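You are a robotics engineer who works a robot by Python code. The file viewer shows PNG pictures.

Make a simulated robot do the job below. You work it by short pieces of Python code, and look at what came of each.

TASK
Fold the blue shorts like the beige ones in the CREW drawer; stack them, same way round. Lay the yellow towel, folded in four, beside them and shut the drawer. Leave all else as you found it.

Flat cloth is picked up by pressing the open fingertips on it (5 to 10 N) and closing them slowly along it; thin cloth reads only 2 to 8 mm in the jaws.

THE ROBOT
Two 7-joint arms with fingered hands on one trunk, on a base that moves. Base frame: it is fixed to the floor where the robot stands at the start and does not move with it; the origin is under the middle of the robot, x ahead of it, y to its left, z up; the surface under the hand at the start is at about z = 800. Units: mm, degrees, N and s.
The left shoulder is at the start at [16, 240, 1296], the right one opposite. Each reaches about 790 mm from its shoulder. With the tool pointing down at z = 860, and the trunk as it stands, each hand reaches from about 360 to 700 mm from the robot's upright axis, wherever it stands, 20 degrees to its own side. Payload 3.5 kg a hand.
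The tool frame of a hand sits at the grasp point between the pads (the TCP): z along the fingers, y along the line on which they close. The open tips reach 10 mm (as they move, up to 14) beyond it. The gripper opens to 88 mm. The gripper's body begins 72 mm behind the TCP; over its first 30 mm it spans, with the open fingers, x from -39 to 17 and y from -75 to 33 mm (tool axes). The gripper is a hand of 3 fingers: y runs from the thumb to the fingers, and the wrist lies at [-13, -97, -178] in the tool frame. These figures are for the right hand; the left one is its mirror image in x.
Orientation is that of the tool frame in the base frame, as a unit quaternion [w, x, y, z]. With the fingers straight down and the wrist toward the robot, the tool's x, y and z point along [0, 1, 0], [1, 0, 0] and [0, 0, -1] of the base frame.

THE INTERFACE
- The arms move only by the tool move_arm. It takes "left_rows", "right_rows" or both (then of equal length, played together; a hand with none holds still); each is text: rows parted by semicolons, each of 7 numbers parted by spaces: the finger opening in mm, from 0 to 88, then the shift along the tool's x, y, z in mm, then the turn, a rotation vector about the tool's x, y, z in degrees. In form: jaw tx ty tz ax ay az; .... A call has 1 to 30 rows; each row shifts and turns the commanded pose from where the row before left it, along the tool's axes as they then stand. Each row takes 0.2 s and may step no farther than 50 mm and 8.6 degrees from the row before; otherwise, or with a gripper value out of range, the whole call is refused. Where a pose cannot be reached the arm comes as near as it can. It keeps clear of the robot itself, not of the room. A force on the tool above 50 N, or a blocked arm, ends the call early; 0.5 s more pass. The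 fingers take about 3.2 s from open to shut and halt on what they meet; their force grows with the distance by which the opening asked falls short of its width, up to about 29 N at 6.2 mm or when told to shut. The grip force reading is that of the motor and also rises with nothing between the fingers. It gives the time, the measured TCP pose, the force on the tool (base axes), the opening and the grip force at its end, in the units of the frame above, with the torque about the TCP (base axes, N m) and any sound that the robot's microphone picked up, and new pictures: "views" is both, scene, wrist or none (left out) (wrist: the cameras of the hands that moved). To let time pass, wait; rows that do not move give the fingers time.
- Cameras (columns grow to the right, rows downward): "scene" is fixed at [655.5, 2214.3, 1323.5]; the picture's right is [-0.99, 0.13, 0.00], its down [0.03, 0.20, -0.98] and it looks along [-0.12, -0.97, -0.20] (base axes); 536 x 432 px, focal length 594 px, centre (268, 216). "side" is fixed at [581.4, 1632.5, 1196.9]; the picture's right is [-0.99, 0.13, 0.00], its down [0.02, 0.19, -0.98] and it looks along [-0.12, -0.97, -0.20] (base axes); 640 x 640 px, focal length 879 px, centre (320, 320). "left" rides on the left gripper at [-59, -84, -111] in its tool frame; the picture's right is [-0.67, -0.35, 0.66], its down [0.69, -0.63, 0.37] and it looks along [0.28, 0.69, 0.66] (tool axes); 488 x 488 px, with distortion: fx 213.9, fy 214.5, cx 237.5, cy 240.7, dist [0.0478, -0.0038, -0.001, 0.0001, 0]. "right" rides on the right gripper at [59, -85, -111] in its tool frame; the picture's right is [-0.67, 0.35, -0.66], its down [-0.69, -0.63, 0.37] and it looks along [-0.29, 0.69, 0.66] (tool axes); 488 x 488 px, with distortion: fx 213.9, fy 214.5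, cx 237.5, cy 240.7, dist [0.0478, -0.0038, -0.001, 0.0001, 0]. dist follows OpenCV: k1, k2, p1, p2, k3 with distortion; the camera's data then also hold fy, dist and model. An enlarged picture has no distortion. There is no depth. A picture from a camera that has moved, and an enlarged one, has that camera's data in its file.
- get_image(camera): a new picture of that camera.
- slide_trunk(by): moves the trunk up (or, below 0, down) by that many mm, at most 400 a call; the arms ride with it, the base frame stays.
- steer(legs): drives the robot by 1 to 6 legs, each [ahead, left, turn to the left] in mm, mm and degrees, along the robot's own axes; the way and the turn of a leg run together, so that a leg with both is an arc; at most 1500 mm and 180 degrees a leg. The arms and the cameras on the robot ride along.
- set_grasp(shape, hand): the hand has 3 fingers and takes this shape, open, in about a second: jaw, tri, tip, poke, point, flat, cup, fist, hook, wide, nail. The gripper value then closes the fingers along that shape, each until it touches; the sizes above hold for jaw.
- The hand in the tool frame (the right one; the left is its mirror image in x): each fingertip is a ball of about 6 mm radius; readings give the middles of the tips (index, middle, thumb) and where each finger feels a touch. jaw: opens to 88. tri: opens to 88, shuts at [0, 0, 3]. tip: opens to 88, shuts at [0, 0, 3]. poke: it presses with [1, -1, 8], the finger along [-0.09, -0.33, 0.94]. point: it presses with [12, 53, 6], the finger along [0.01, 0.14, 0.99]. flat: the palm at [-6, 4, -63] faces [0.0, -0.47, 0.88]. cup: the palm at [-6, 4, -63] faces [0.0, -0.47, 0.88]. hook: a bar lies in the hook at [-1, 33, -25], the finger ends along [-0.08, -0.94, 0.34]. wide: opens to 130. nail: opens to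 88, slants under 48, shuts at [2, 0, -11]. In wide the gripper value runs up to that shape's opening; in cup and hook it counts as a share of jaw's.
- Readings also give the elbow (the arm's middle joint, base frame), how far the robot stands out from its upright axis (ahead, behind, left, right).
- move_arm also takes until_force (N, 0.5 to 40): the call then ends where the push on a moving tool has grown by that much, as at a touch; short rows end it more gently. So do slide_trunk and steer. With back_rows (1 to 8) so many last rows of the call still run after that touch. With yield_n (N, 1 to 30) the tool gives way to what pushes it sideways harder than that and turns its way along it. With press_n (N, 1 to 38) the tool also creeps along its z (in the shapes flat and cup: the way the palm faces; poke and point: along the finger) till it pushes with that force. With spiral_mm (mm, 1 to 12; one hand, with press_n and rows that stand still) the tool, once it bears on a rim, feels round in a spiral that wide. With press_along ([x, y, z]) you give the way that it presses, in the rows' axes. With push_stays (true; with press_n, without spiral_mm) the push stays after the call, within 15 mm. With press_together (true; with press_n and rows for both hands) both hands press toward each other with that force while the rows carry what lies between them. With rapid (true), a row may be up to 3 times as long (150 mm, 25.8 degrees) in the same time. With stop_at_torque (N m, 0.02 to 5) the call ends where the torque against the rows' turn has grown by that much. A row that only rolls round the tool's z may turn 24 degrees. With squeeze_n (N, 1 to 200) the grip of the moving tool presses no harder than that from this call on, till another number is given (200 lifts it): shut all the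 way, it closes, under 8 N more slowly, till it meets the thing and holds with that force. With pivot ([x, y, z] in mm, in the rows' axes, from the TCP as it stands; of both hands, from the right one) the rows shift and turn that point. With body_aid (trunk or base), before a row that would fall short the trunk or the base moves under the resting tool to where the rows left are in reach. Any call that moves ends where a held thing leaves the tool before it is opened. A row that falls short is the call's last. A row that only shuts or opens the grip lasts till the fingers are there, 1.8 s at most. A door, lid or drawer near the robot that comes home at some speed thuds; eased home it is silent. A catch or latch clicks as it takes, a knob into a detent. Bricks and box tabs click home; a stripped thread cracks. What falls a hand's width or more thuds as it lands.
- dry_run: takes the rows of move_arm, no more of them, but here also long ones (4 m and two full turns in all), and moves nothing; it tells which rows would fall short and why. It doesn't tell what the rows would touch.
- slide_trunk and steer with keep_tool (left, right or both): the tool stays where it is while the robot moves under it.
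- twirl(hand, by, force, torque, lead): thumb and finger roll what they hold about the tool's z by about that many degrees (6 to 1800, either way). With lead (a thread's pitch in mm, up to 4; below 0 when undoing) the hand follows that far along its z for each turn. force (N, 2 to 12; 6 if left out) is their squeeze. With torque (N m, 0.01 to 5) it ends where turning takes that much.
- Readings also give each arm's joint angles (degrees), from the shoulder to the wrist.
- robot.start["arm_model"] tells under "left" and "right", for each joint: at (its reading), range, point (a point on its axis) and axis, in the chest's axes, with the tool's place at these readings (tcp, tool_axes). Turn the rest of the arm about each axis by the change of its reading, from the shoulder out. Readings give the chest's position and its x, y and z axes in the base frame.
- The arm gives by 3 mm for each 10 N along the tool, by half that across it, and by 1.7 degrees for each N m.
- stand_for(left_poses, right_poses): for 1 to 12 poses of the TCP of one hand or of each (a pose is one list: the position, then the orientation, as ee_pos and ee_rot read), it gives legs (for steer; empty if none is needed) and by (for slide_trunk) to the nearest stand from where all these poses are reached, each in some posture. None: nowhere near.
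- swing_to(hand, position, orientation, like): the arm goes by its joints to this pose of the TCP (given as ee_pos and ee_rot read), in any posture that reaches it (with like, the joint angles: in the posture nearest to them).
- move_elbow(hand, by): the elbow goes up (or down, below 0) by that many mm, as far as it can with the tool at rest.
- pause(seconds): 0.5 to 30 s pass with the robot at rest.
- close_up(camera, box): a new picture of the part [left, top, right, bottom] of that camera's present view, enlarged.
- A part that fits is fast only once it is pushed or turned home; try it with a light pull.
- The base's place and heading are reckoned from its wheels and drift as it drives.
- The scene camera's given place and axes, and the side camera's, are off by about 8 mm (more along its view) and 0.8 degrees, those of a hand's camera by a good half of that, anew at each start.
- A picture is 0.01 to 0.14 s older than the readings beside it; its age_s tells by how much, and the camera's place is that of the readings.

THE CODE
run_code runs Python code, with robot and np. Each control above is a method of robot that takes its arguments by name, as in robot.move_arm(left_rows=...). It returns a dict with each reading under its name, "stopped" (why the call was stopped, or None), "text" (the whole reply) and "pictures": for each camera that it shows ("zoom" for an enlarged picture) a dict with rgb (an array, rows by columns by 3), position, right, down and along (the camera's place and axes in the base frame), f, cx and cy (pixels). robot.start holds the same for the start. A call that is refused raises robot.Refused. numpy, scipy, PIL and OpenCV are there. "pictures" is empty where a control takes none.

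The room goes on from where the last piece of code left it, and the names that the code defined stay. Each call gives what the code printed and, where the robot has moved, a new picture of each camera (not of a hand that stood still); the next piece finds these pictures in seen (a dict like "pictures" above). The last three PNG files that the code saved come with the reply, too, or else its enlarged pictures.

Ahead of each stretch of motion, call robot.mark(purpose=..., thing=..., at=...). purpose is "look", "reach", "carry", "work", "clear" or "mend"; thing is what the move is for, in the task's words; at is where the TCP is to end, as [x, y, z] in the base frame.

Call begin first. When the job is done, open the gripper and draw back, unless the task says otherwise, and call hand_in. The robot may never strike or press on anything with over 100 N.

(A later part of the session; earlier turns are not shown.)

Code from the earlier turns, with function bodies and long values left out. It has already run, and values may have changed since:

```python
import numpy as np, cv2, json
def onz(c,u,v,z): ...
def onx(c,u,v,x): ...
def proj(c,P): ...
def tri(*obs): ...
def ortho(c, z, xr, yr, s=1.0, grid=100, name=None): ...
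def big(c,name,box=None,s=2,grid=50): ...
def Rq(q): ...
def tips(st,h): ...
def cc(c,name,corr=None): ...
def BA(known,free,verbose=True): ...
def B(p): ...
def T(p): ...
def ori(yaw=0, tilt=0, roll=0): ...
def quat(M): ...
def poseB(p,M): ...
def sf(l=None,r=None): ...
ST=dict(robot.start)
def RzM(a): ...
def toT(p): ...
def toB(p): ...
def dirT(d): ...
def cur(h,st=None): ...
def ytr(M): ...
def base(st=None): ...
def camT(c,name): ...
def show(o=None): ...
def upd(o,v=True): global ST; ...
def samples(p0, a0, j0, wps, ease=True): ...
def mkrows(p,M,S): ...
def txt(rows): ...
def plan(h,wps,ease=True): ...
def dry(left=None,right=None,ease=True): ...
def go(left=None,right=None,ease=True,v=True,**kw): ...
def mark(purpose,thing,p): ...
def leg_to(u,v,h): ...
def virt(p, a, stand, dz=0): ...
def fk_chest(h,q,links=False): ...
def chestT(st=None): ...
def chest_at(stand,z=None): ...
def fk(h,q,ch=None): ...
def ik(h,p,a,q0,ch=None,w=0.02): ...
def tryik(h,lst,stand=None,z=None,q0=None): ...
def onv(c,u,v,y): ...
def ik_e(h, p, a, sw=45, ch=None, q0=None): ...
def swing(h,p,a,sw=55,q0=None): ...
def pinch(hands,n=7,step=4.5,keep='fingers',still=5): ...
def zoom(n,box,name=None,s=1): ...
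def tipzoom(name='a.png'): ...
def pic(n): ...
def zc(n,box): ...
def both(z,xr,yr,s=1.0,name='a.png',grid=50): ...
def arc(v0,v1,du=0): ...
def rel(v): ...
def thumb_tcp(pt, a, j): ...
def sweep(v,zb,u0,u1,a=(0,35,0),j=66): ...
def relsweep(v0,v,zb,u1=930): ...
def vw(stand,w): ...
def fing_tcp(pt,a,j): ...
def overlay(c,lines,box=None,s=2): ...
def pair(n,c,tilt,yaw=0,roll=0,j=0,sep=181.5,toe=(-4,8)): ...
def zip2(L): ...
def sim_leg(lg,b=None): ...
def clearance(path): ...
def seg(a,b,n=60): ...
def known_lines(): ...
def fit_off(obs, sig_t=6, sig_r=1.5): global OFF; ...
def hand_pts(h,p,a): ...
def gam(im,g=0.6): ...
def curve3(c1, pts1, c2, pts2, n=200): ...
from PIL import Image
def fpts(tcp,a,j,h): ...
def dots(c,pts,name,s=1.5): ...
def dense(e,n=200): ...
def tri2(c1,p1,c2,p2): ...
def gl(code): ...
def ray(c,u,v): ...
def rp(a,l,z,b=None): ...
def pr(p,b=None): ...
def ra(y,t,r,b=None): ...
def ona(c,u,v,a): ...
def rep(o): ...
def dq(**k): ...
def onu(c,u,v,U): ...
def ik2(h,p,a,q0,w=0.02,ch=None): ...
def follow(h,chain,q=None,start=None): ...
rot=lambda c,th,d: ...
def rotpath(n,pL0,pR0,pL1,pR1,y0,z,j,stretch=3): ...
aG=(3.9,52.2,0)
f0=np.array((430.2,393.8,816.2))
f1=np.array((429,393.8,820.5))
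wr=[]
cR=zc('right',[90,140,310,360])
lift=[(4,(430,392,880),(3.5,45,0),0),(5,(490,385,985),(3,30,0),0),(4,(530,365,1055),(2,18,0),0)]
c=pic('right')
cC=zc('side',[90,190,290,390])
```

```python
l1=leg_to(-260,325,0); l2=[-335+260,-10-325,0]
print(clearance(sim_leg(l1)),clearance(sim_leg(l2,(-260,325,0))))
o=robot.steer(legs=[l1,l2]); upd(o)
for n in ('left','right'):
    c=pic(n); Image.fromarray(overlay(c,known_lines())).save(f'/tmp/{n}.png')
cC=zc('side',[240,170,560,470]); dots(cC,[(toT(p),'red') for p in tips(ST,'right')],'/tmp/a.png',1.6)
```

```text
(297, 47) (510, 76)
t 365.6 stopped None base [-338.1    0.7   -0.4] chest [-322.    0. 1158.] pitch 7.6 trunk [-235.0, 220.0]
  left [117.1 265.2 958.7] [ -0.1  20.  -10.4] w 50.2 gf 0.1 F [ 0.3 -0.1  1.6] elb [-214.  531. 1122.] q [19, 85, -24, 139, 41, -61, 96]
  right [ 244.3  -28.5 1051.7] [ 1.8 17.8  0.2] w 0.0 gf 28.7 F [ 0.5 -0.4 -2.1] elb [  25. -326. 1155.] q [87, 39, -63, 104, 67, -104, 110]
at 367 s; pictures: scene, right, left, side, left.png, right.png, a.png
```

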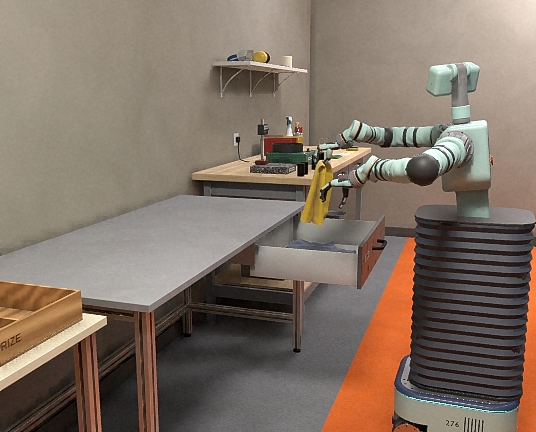

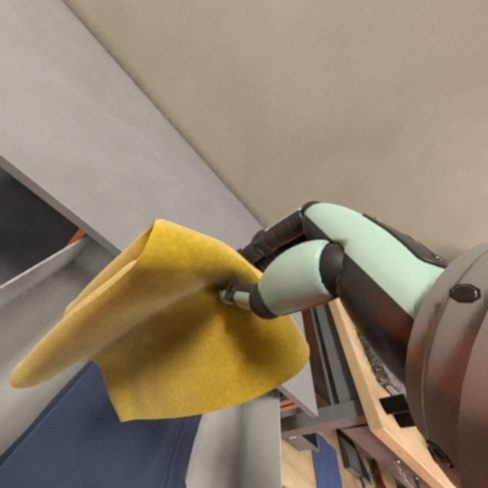

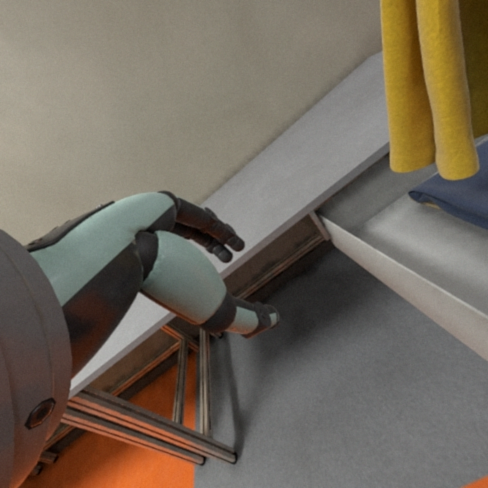

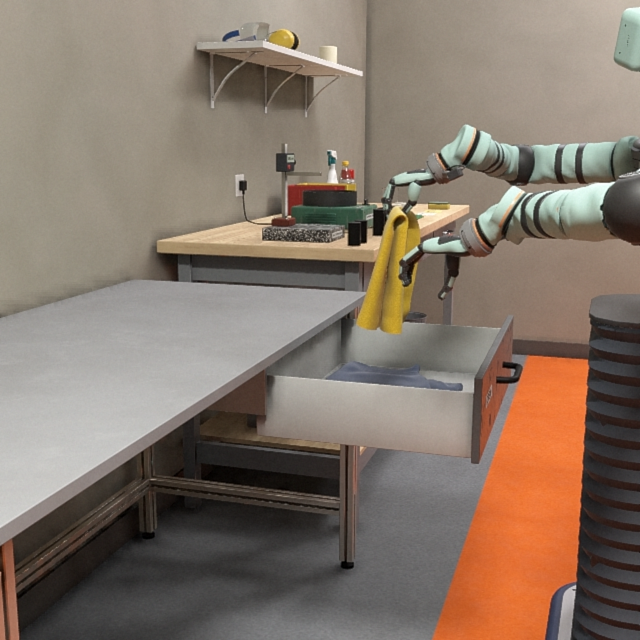

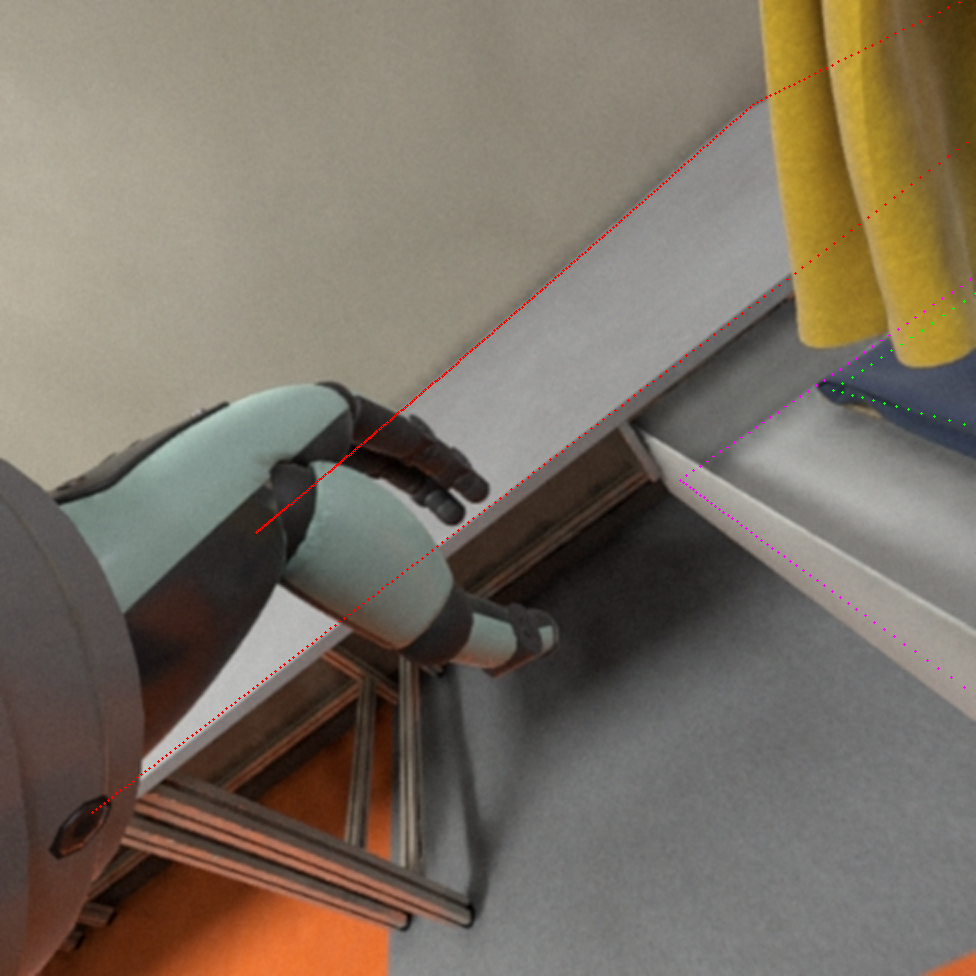

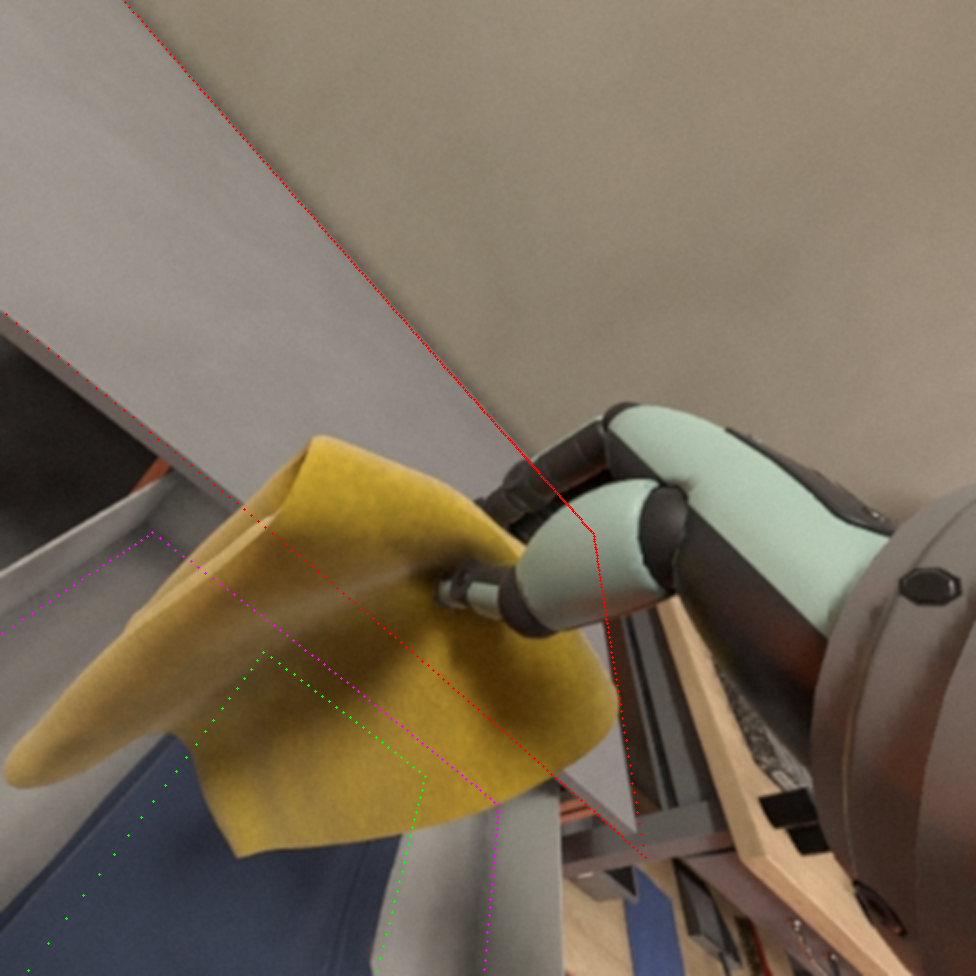

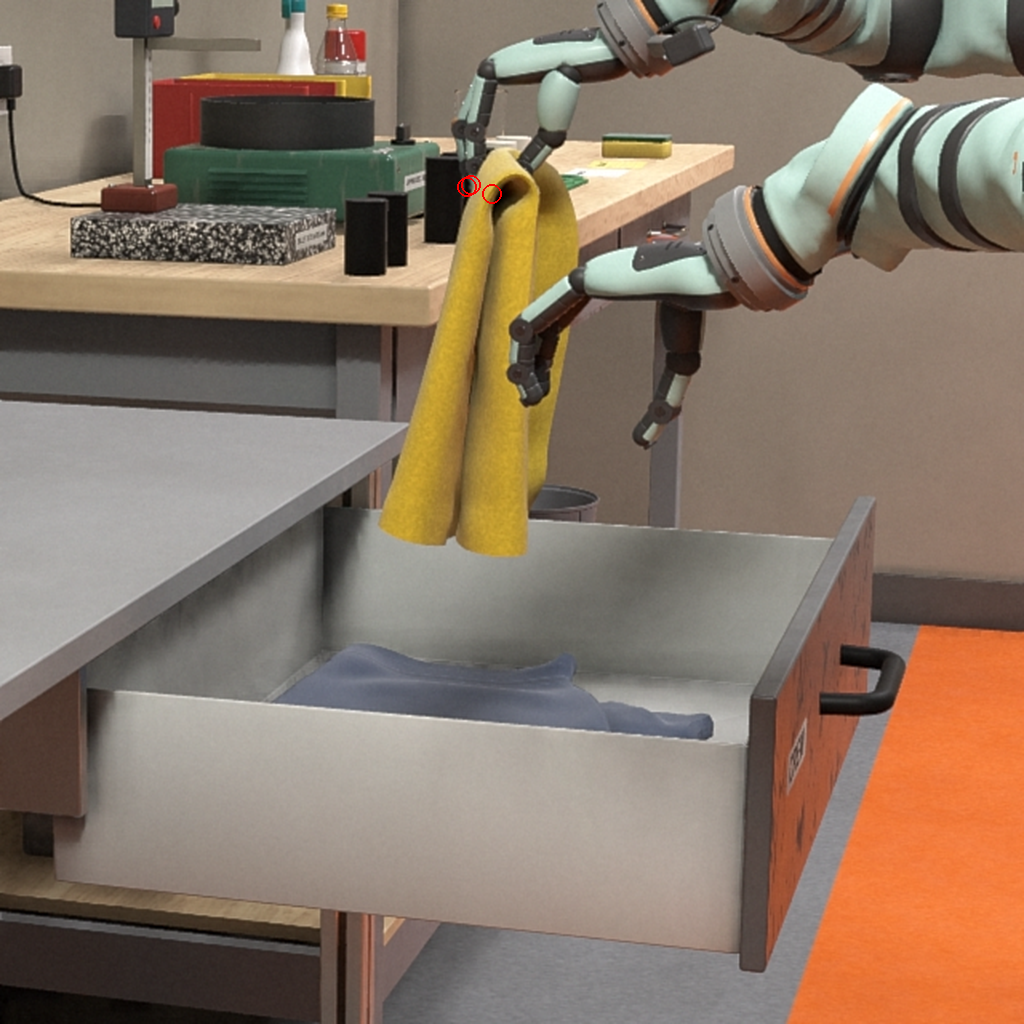

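```python
wr=[(7,(315,-330,1045),(-1,18,0),0),(4,(345,-415,985),(-2.5,18,0),0),(5,(372,-418,872),(-2.5,20,0),0)]
rest=[(3,(300,-418,790),(-2.5,20,0),0),(3,(210,-418,700),(-2.5,14,0),0),(3,(135,-418,645),(-2.5,0,0),0)]
print(dq(right=wr+rest))
follow('right',wr+rest)
for w in rest: print(np.round(hand_pts('right',w[1],w[2])).tolist())
```

```text
OK
[ 315. -330. 1045.] [-1. 18.  0.] [ 70.  74. -54.  94.  68. -59.  64.] 0.0 0.0 elb [ -84. -478. 1167.]
[ 345. -415.  985.] [-2. 18.  0.] [ 64.  72. -55.  76.  71. -42.  45.] 0.0 0.0 elb [ -84. -477. 1142.]
[ 372. -418.  872.] [-2. 20.  0.] [ 59.  58. -58.  57.  60. -25.  38.] 0.0 0.0 elb [ -57. -440. 1080.]
[ 300. -418.  790.] [-2. 20.  0.] [ 38.  57. -43.  70.  34. -24.  53.] 0.0 0.0 elb [-120. -461. 1021.]
[ 210. -418.  700.] [-2. 14.  0.] [ 23.  55. -38.  75.  24. -24.  57.] 0.0 0.0 elb [-179. -466.  982.]
[ 135. -418.  645.] [-2.  0.  0.] [ 23.  59. -48.  77.  37. -28.  55.] 0.0 0.0 elb [-187. -478.  994.]
[[203.0, -453.0, 832.0], [206.0, -397.0, 832.0], [305.0, -457.0, 869.0], [193.0, -452.0, 860.0], [294.0, -457.0, 897.0], [186.0, -471.0, 893.0], [146.0, -469.0, 924.0], [185.0, -354.0, 865.0], [186.0, -333.0, 865.0]]
[[118.0, -453.0, 752.0], [121.0, -397.0, 752.0], [223.0, -458.0, 778.0], [111.0, -453.0, 781.0], [216.0, -457.0, 807.0], [107.0, -472.0, 814.0], [70.0, -470.0, 849.0], [103.0, -354.0, 787.0], [104.0, -333.0, 787.0]]
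[[58.0, -454.0, 717.0], [61.0, -398.0, 717.0], [166.0, -458.0, 717.0], [58.0, -454.0, 747.0], [166.0, -458.0, 747.0], [63.0, -473.0, 780.0], [36.0, -472.0, 823.0], [53.0, -355.0, 756.0], [54.0, -334.0, 756.0]]
at 370 s; pictures: scene, side
```

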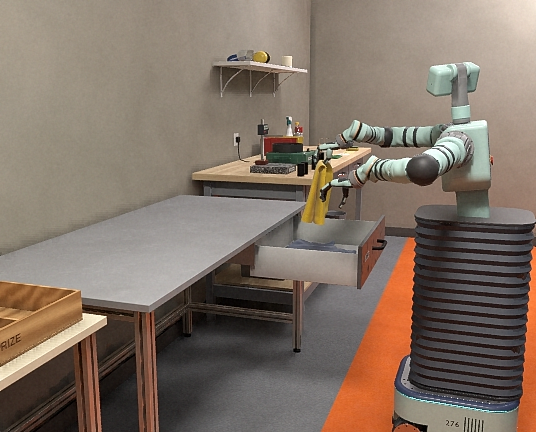

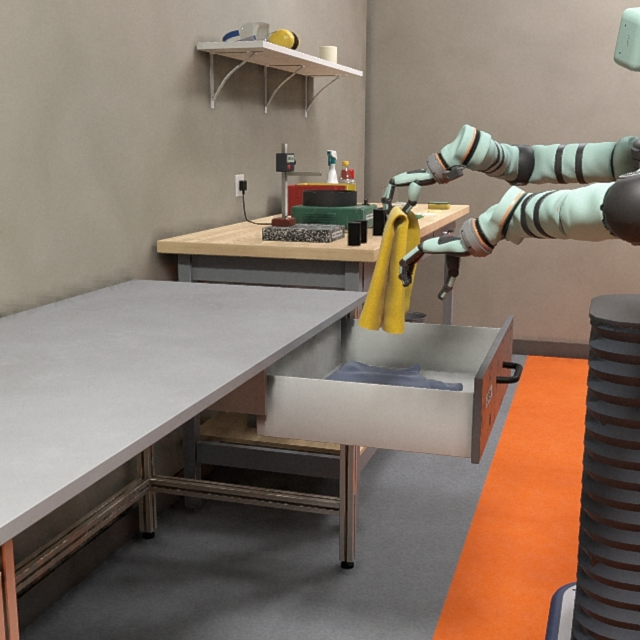

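```python
wr=[(8,(315,-330,1045),(-1,18,0),0),(4,(340,-413,990),(-2.5,18,0),0),(6,(368,-416,880),(-2.5,20,0),0)]
o=go(right=wr)
c=pic('right'); Image.fromarray(overlay(c,known_lines())).save('/tmp/right.png')
cS=zc('side',[310,230,470,400]); dots(cS,[(toT(p),'red') for p in tips(ST,'right')],'/tmp/a.png',1.6)
```

```text
t 373.8 stopped None base [-3.38e+02  9.00e-01 -3.00e-01] chest [-322.   -4. 1158.] pitch 7.5 trunk [-235.0, 220.0]
  left [116.6 262.2 960. ] [ -0.2  20.  -10.2] w 50.2 gf 0.1 F [ 1.  -0.2  2. ] elb [-214.  531. 1122.] q [19, 85, -24, 139, 40, -61, 96]
  right [ 367.6 -419.1  879.1] [-2.5 20.1  0.1] w 0.0 gf 29.1 F [ 0.7 -0.1 -0.6] elb [ -66. -452. 1081.] q [58, 59, -56, 61, 58, -28, 42]
  > right joints allow a turn about the tool's z of: [90.0, 0.0]
at 374 s; pictures: scene, right, side, right.png, a.png
```

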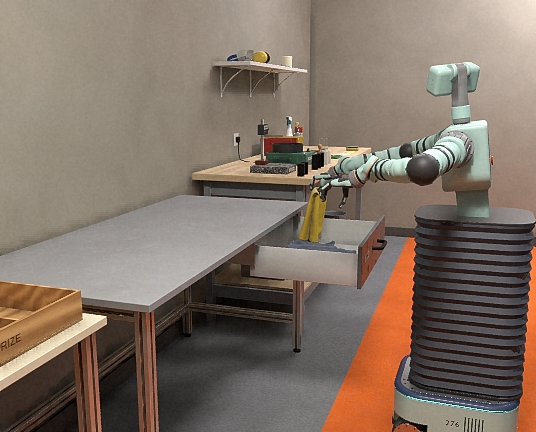

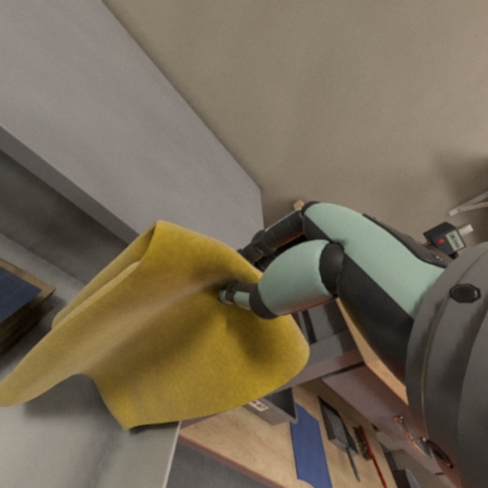

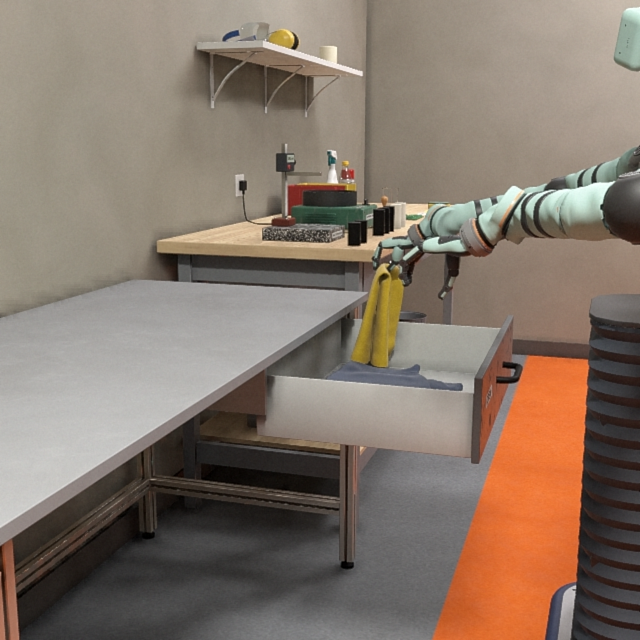

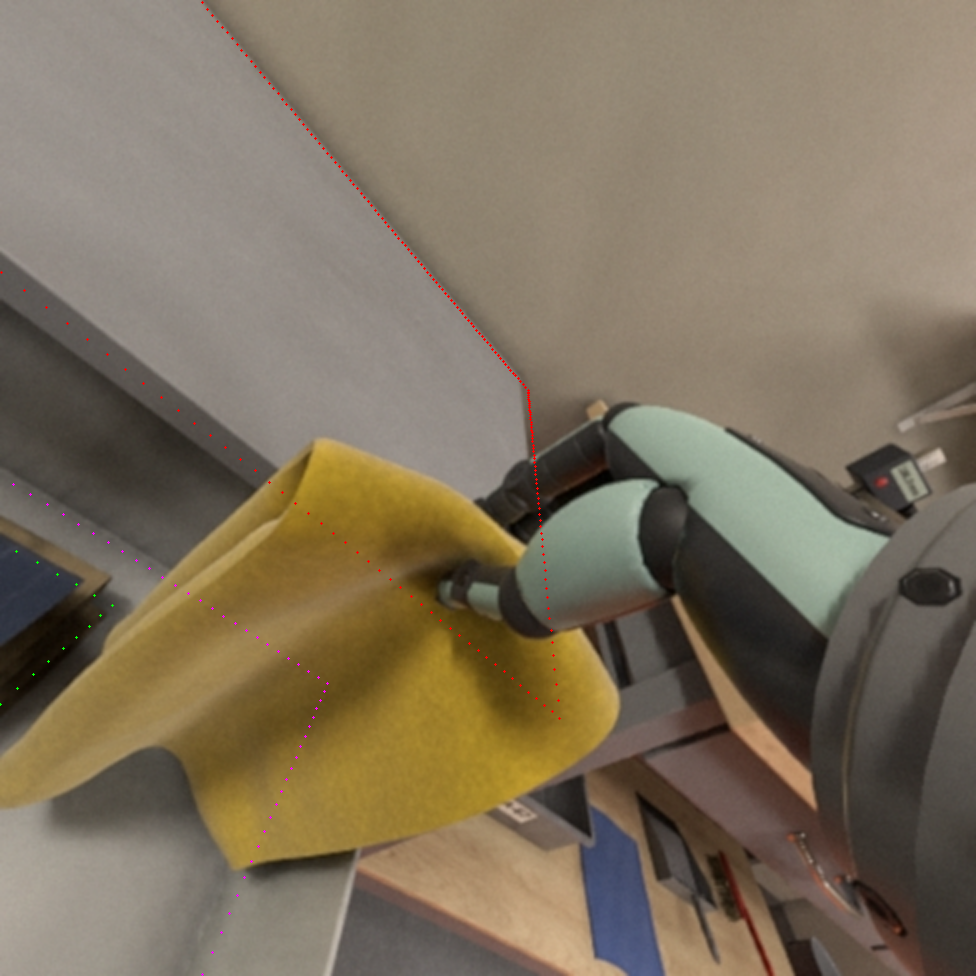

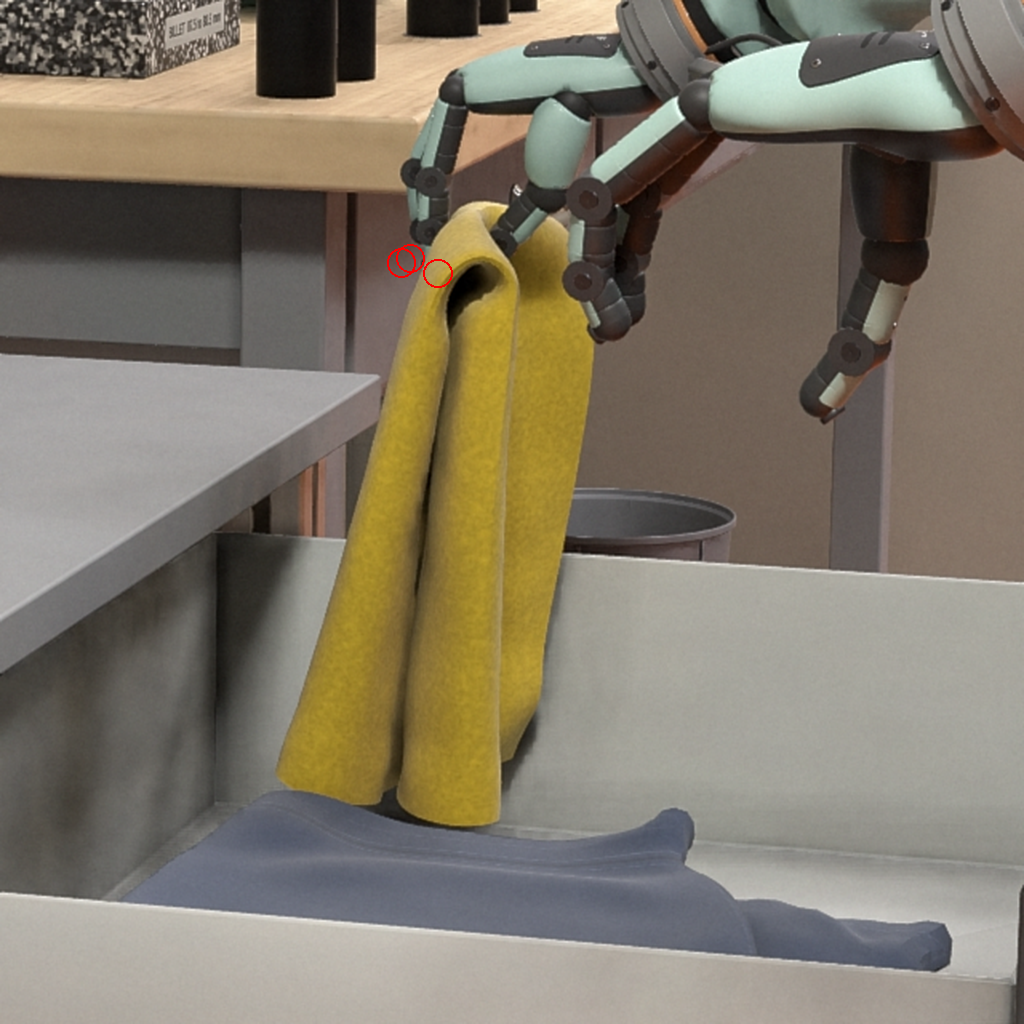

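```python
cR=pic('right')
print('table edge',[np.round(onz(cR,u/2,v/2,800),1) for u,v in ((0,250),(150,375),(275,472))], 'table far corner',np.round(onz(cR,522/2,388/2,800)))
print('wall top',[np.round(onz(cR,u/2,v/2,760),1) for u,v in ((357,852),(345,915),(330,975))])
print('wall foot',[np.round(onz(cR,u/2,v/2,622),1) for u,v in ((225,880),(210,930),(190,975))])
print('beige corner',np.round(onz(cR,108/2,580/2,643)),'blue',[np.round(onz(cR,u/2,v/2,655)) for u,v in ((78,585),(0,645))],'beige low',np.round(onz(cR,0,700/2,624)))
print('tail R',tri2(cR,(238/2,868/2),cS,(510/1.6,758/1.6)),[np.round(onz(cR,238/2,868/2,z)) for z in (650,660,670)])
print('tail L',[np.round(onz(cR,5/2,795/2,z)) for z in (650,660,670)], 'tail mid',[np.round(onz(cR,165/2,747/2,z)) for z in (660,)])
print('side cam: fingertip v=-419', onv(cS,425/1.6,240/1.6,-419) if 'onv' in globals() else None, [np.round(toT(p)) for p in tips(ST,'right')])
cz=zc('right',[0,330,200,488]); dots(cz,[],'/tmp/c.png',2)
```

```text
table edge [array([ 437.4, -222.1,  800. ]), array([ 434.5, -285.6,  800. ]), array([ 436.2, -350.9,  800. ])] table far corner [1104. -567.  800.]
wall top [array([ 332.9, -482.9,  760. ]), array([ 314.8, -484.8,  760. ]), array([ 300.1, -484.8,  760. ])]
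wall foot [array([ 351.9, -490.9,  622. ]), array([ 333.1, -495.1,  622. ]), array([ 317.7, -495.1,  622. ])]
beige corner [ 446. -327.  643.] blue [array([ 427., -320.,  655.]), array([ 386., -319.,  655.])] beige low [ 379. -337.  624.]
tail R (array([ 343.82983102, -482.40352856,  652.68655608]), np.float64(8.964202064274913)) [array([ 349., -483.,  650.]), array([ 346., -479.,  660.]), array([ 343., -475.,  670.])]
tail L [array([ 341., -369.,  650.]), array([ 339., -368.,  660.]), array([ 336., -368.,  670.])] tail mid [array([ 376., -412.,  660.])]
side cam: fingertip v=-419 [ 365.51062116 -419.          887.0546277 ] [array([ 374., -415.,  878.]), array([ 374., -429.,  877.]), array([ 360., -419.,  873.])]
at 374 s; pictures: c.png
```

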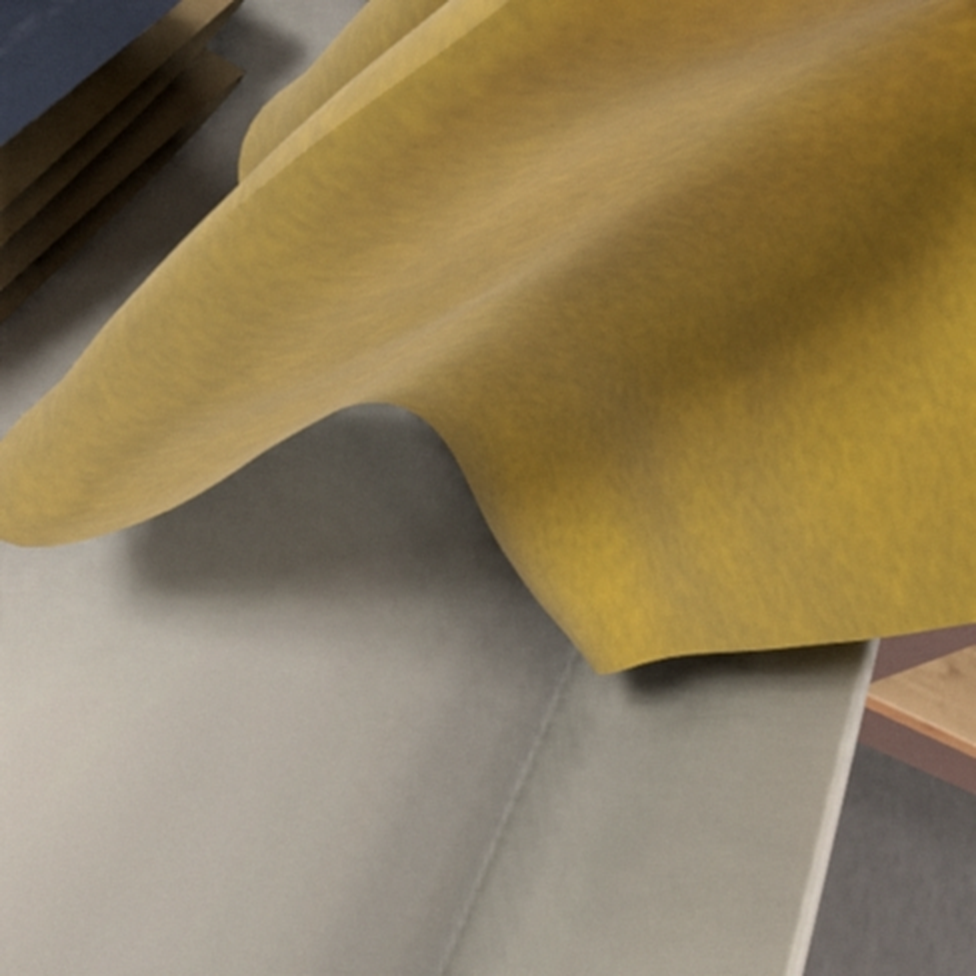

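```python
wr=[(4,(374,-412,860),(-2.5,38,0),0),(4,(325,-412,803),(-2.5,44,0),0),(4,(262,-412,745),(-2.5,30,0),0),(4,(200,-412,695),(-2.5,12,0),0),(4,(155,-412,662),(-2.5,-4,0),0)]
print(dq(right=wr))
for w in wr[1:]:
    hp=np.array(hand_pts('right',w[1],w[2])); print(np.round(hp[[0,5,6,7]]).tolist())
```

```text
OK
[[219.0, -446.0, 803.0], [178.0, -464.0, 851.0], [129.0, -462.0, 864.0], [189.0, -347.0, 824.0]]
[[159.0, -447.0, 770.0], [131.0, -464.0, 827.0], [87.0, -462.0, 851.0], [136.0, -347.0, 799.0]]
[[110.0, -447.0, 750.0], [101.0, -466.0, 812.0], [66.0, -464.0, 849.0], [96.0, -348.0, 786.0]]
[[84.0, -448.0, 739.0], [92.0, -467.0, 802.0], [68.0, -466.0, 846.0], [81.0, -350.0, 779.0]]
at 374 s; pictures: scene, side
```

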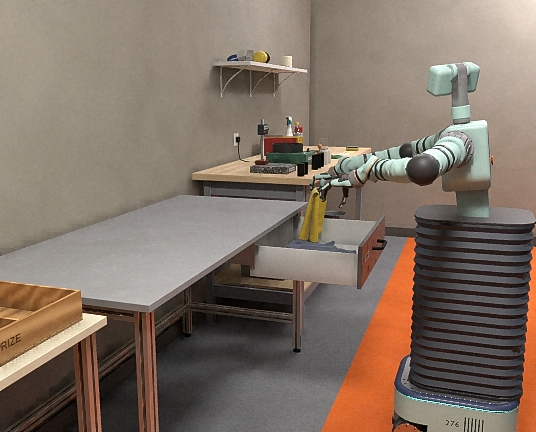

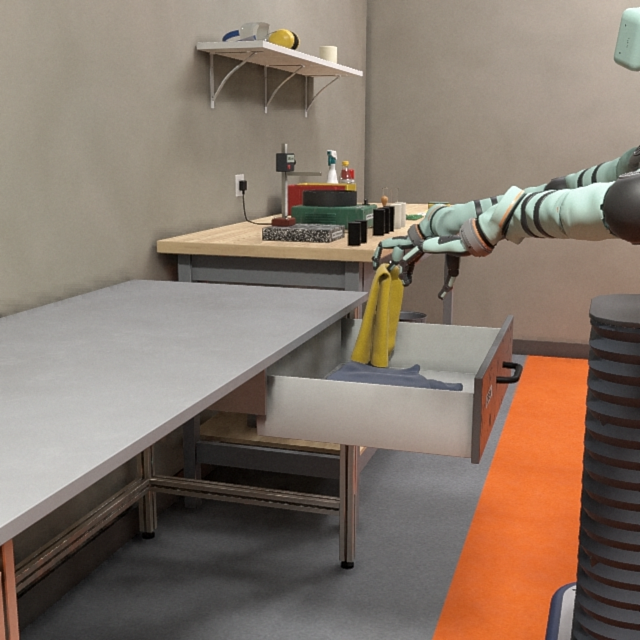

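```python
o=go(right=wr[:3])
c=pic('right'); Image.fromarray(c['rgb']).resize((976,976),Image.LANCZOS).save('/tmp/right.png')
cS=zc('side',[335,280,475,410]); dots(cS,[],'/tmp/a.png',1.6)
cC=zc('scene',[285,195,365,260]); dots(cC,[],'/tmp/b.png',1.8)
```

```text
t 377.6 stopped None base [-3.38e+02  9.00e-01 -3.00e-01] chest [-323.   -4. 1158.] pitch 7.5 trunk [-235.0, 220.0]
  left [116.6 262.3 959.9] [ -0.2  20.  -10.2] w 50.2 gf 0.1 F [0.7 0.2 0.8] elb [-214.  531. 1122.] q [20, 85, -25, 139, 41, -61, 96]
  right [ 262.  -411.3  745.6] [-2.7 29.8  0. ] w 0.0 gf 28.9 F [ 0.8  0.4 -1.9] elb [-186. -437.  941.] q [20, 44, -21, 74, 4, -16, 55]
  > right joints allow a turn about the tool's z of: [160.0, -110.0]
at 378 s; pictures: scene, right, side, right.png, a.png, b.png
```

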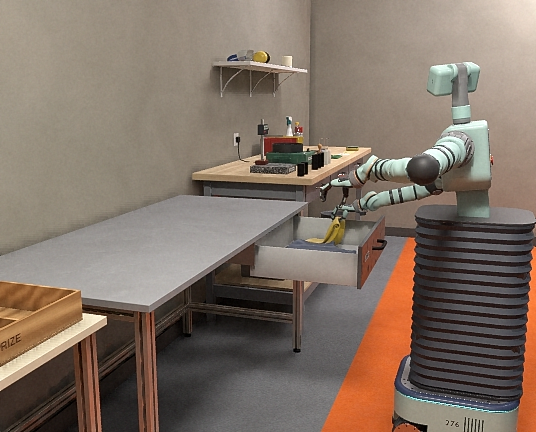

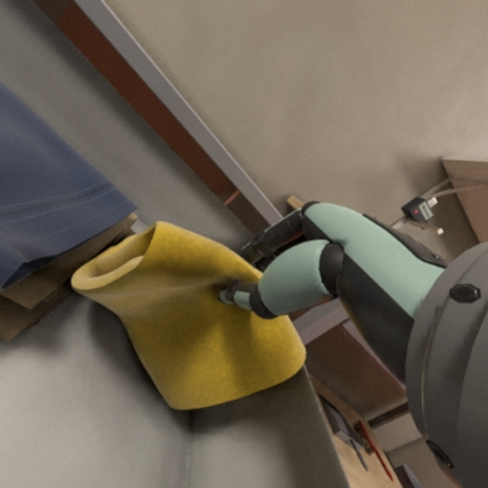

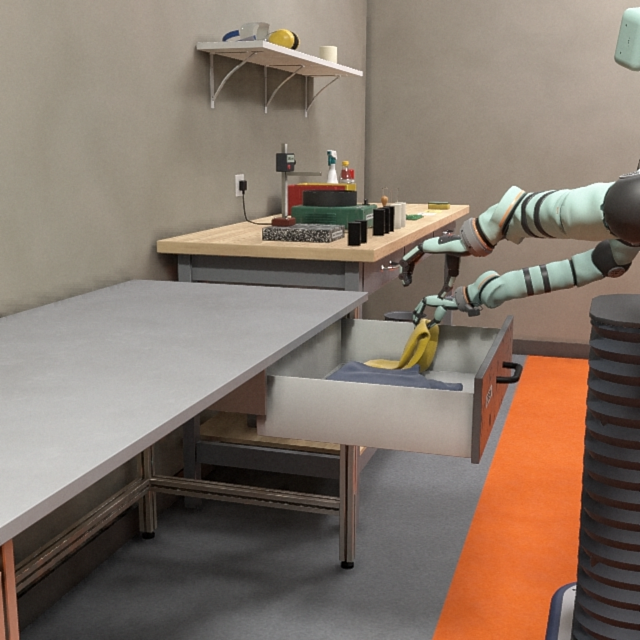

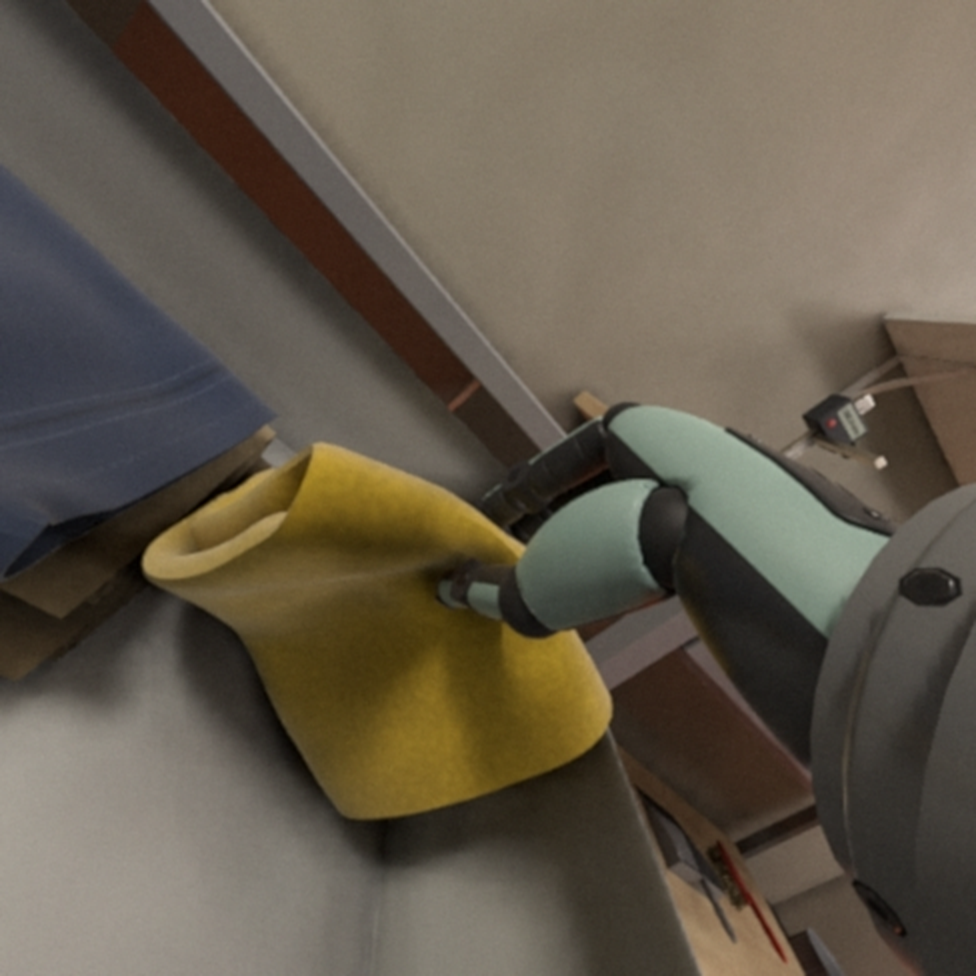

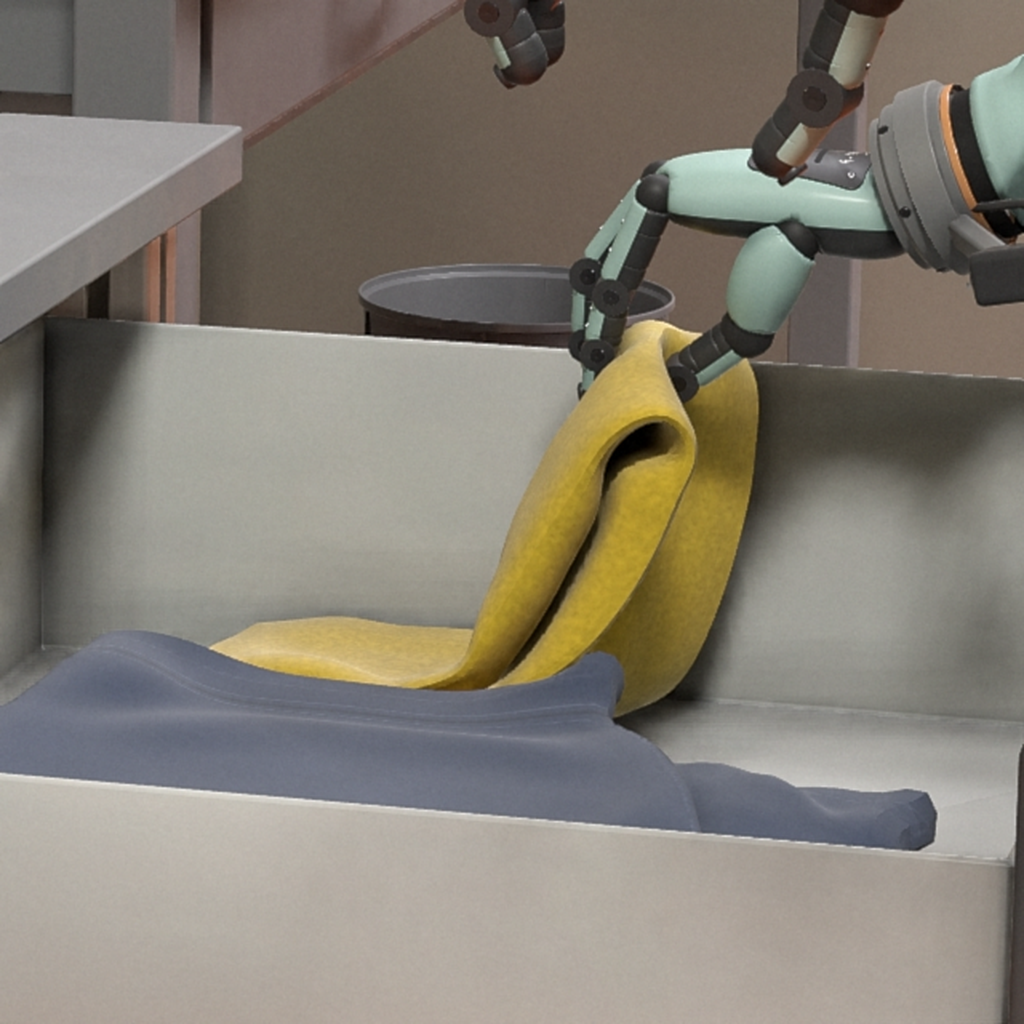

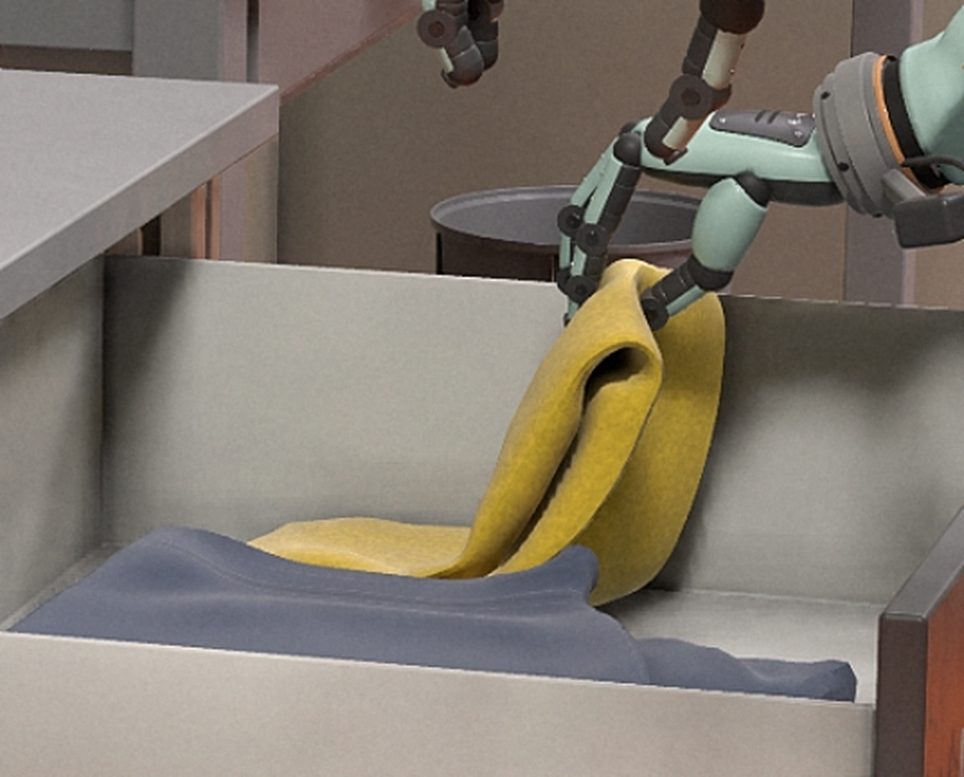

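```python
wr=[(4,(200,-409,693),(-2.5,12,0),0),(4,(153,-408,655),(-2.5,-4,0),0)]
o=go(right=wr)
c=pic('right'); Image.fromarray(c['rgb']).resize((976,976),Image.LANCZOS).save('/tmp/right.png')
cS=zc('side',[350,290,490,410]); dots(cS,[],'/tmp/a.png',1.6)
```

```text
t 379.7 stopped None base [-3.38e+02  9.00e-01 -3.00e-01] chest [-323.   -4. 1158.] pitch 7.5 trunk [-235.0, 220.0]
  left [116.6 262.3 960. ] [ -0.2  20.  -10.2] w 50.2 gf 0.0 F [0.6 0.5 0.7] elb [-214.  531. 1122.] q [20, 85, -25, 139, 41, -61, 96]
  right [ 153.8 -407.6  655.1] [-2.4 -3.7  0.1] w 0.0 gf 28.2 F [0.9 0.4 0.7] elb [-169. -477.  996.] q [28, 58, -49, 76, 48, -36, 50]
  > right joints allow a turn about the tool's z of: [120.0, -10.0]
at 380 s; pictures: scene, right, side, right.png, a.png
```

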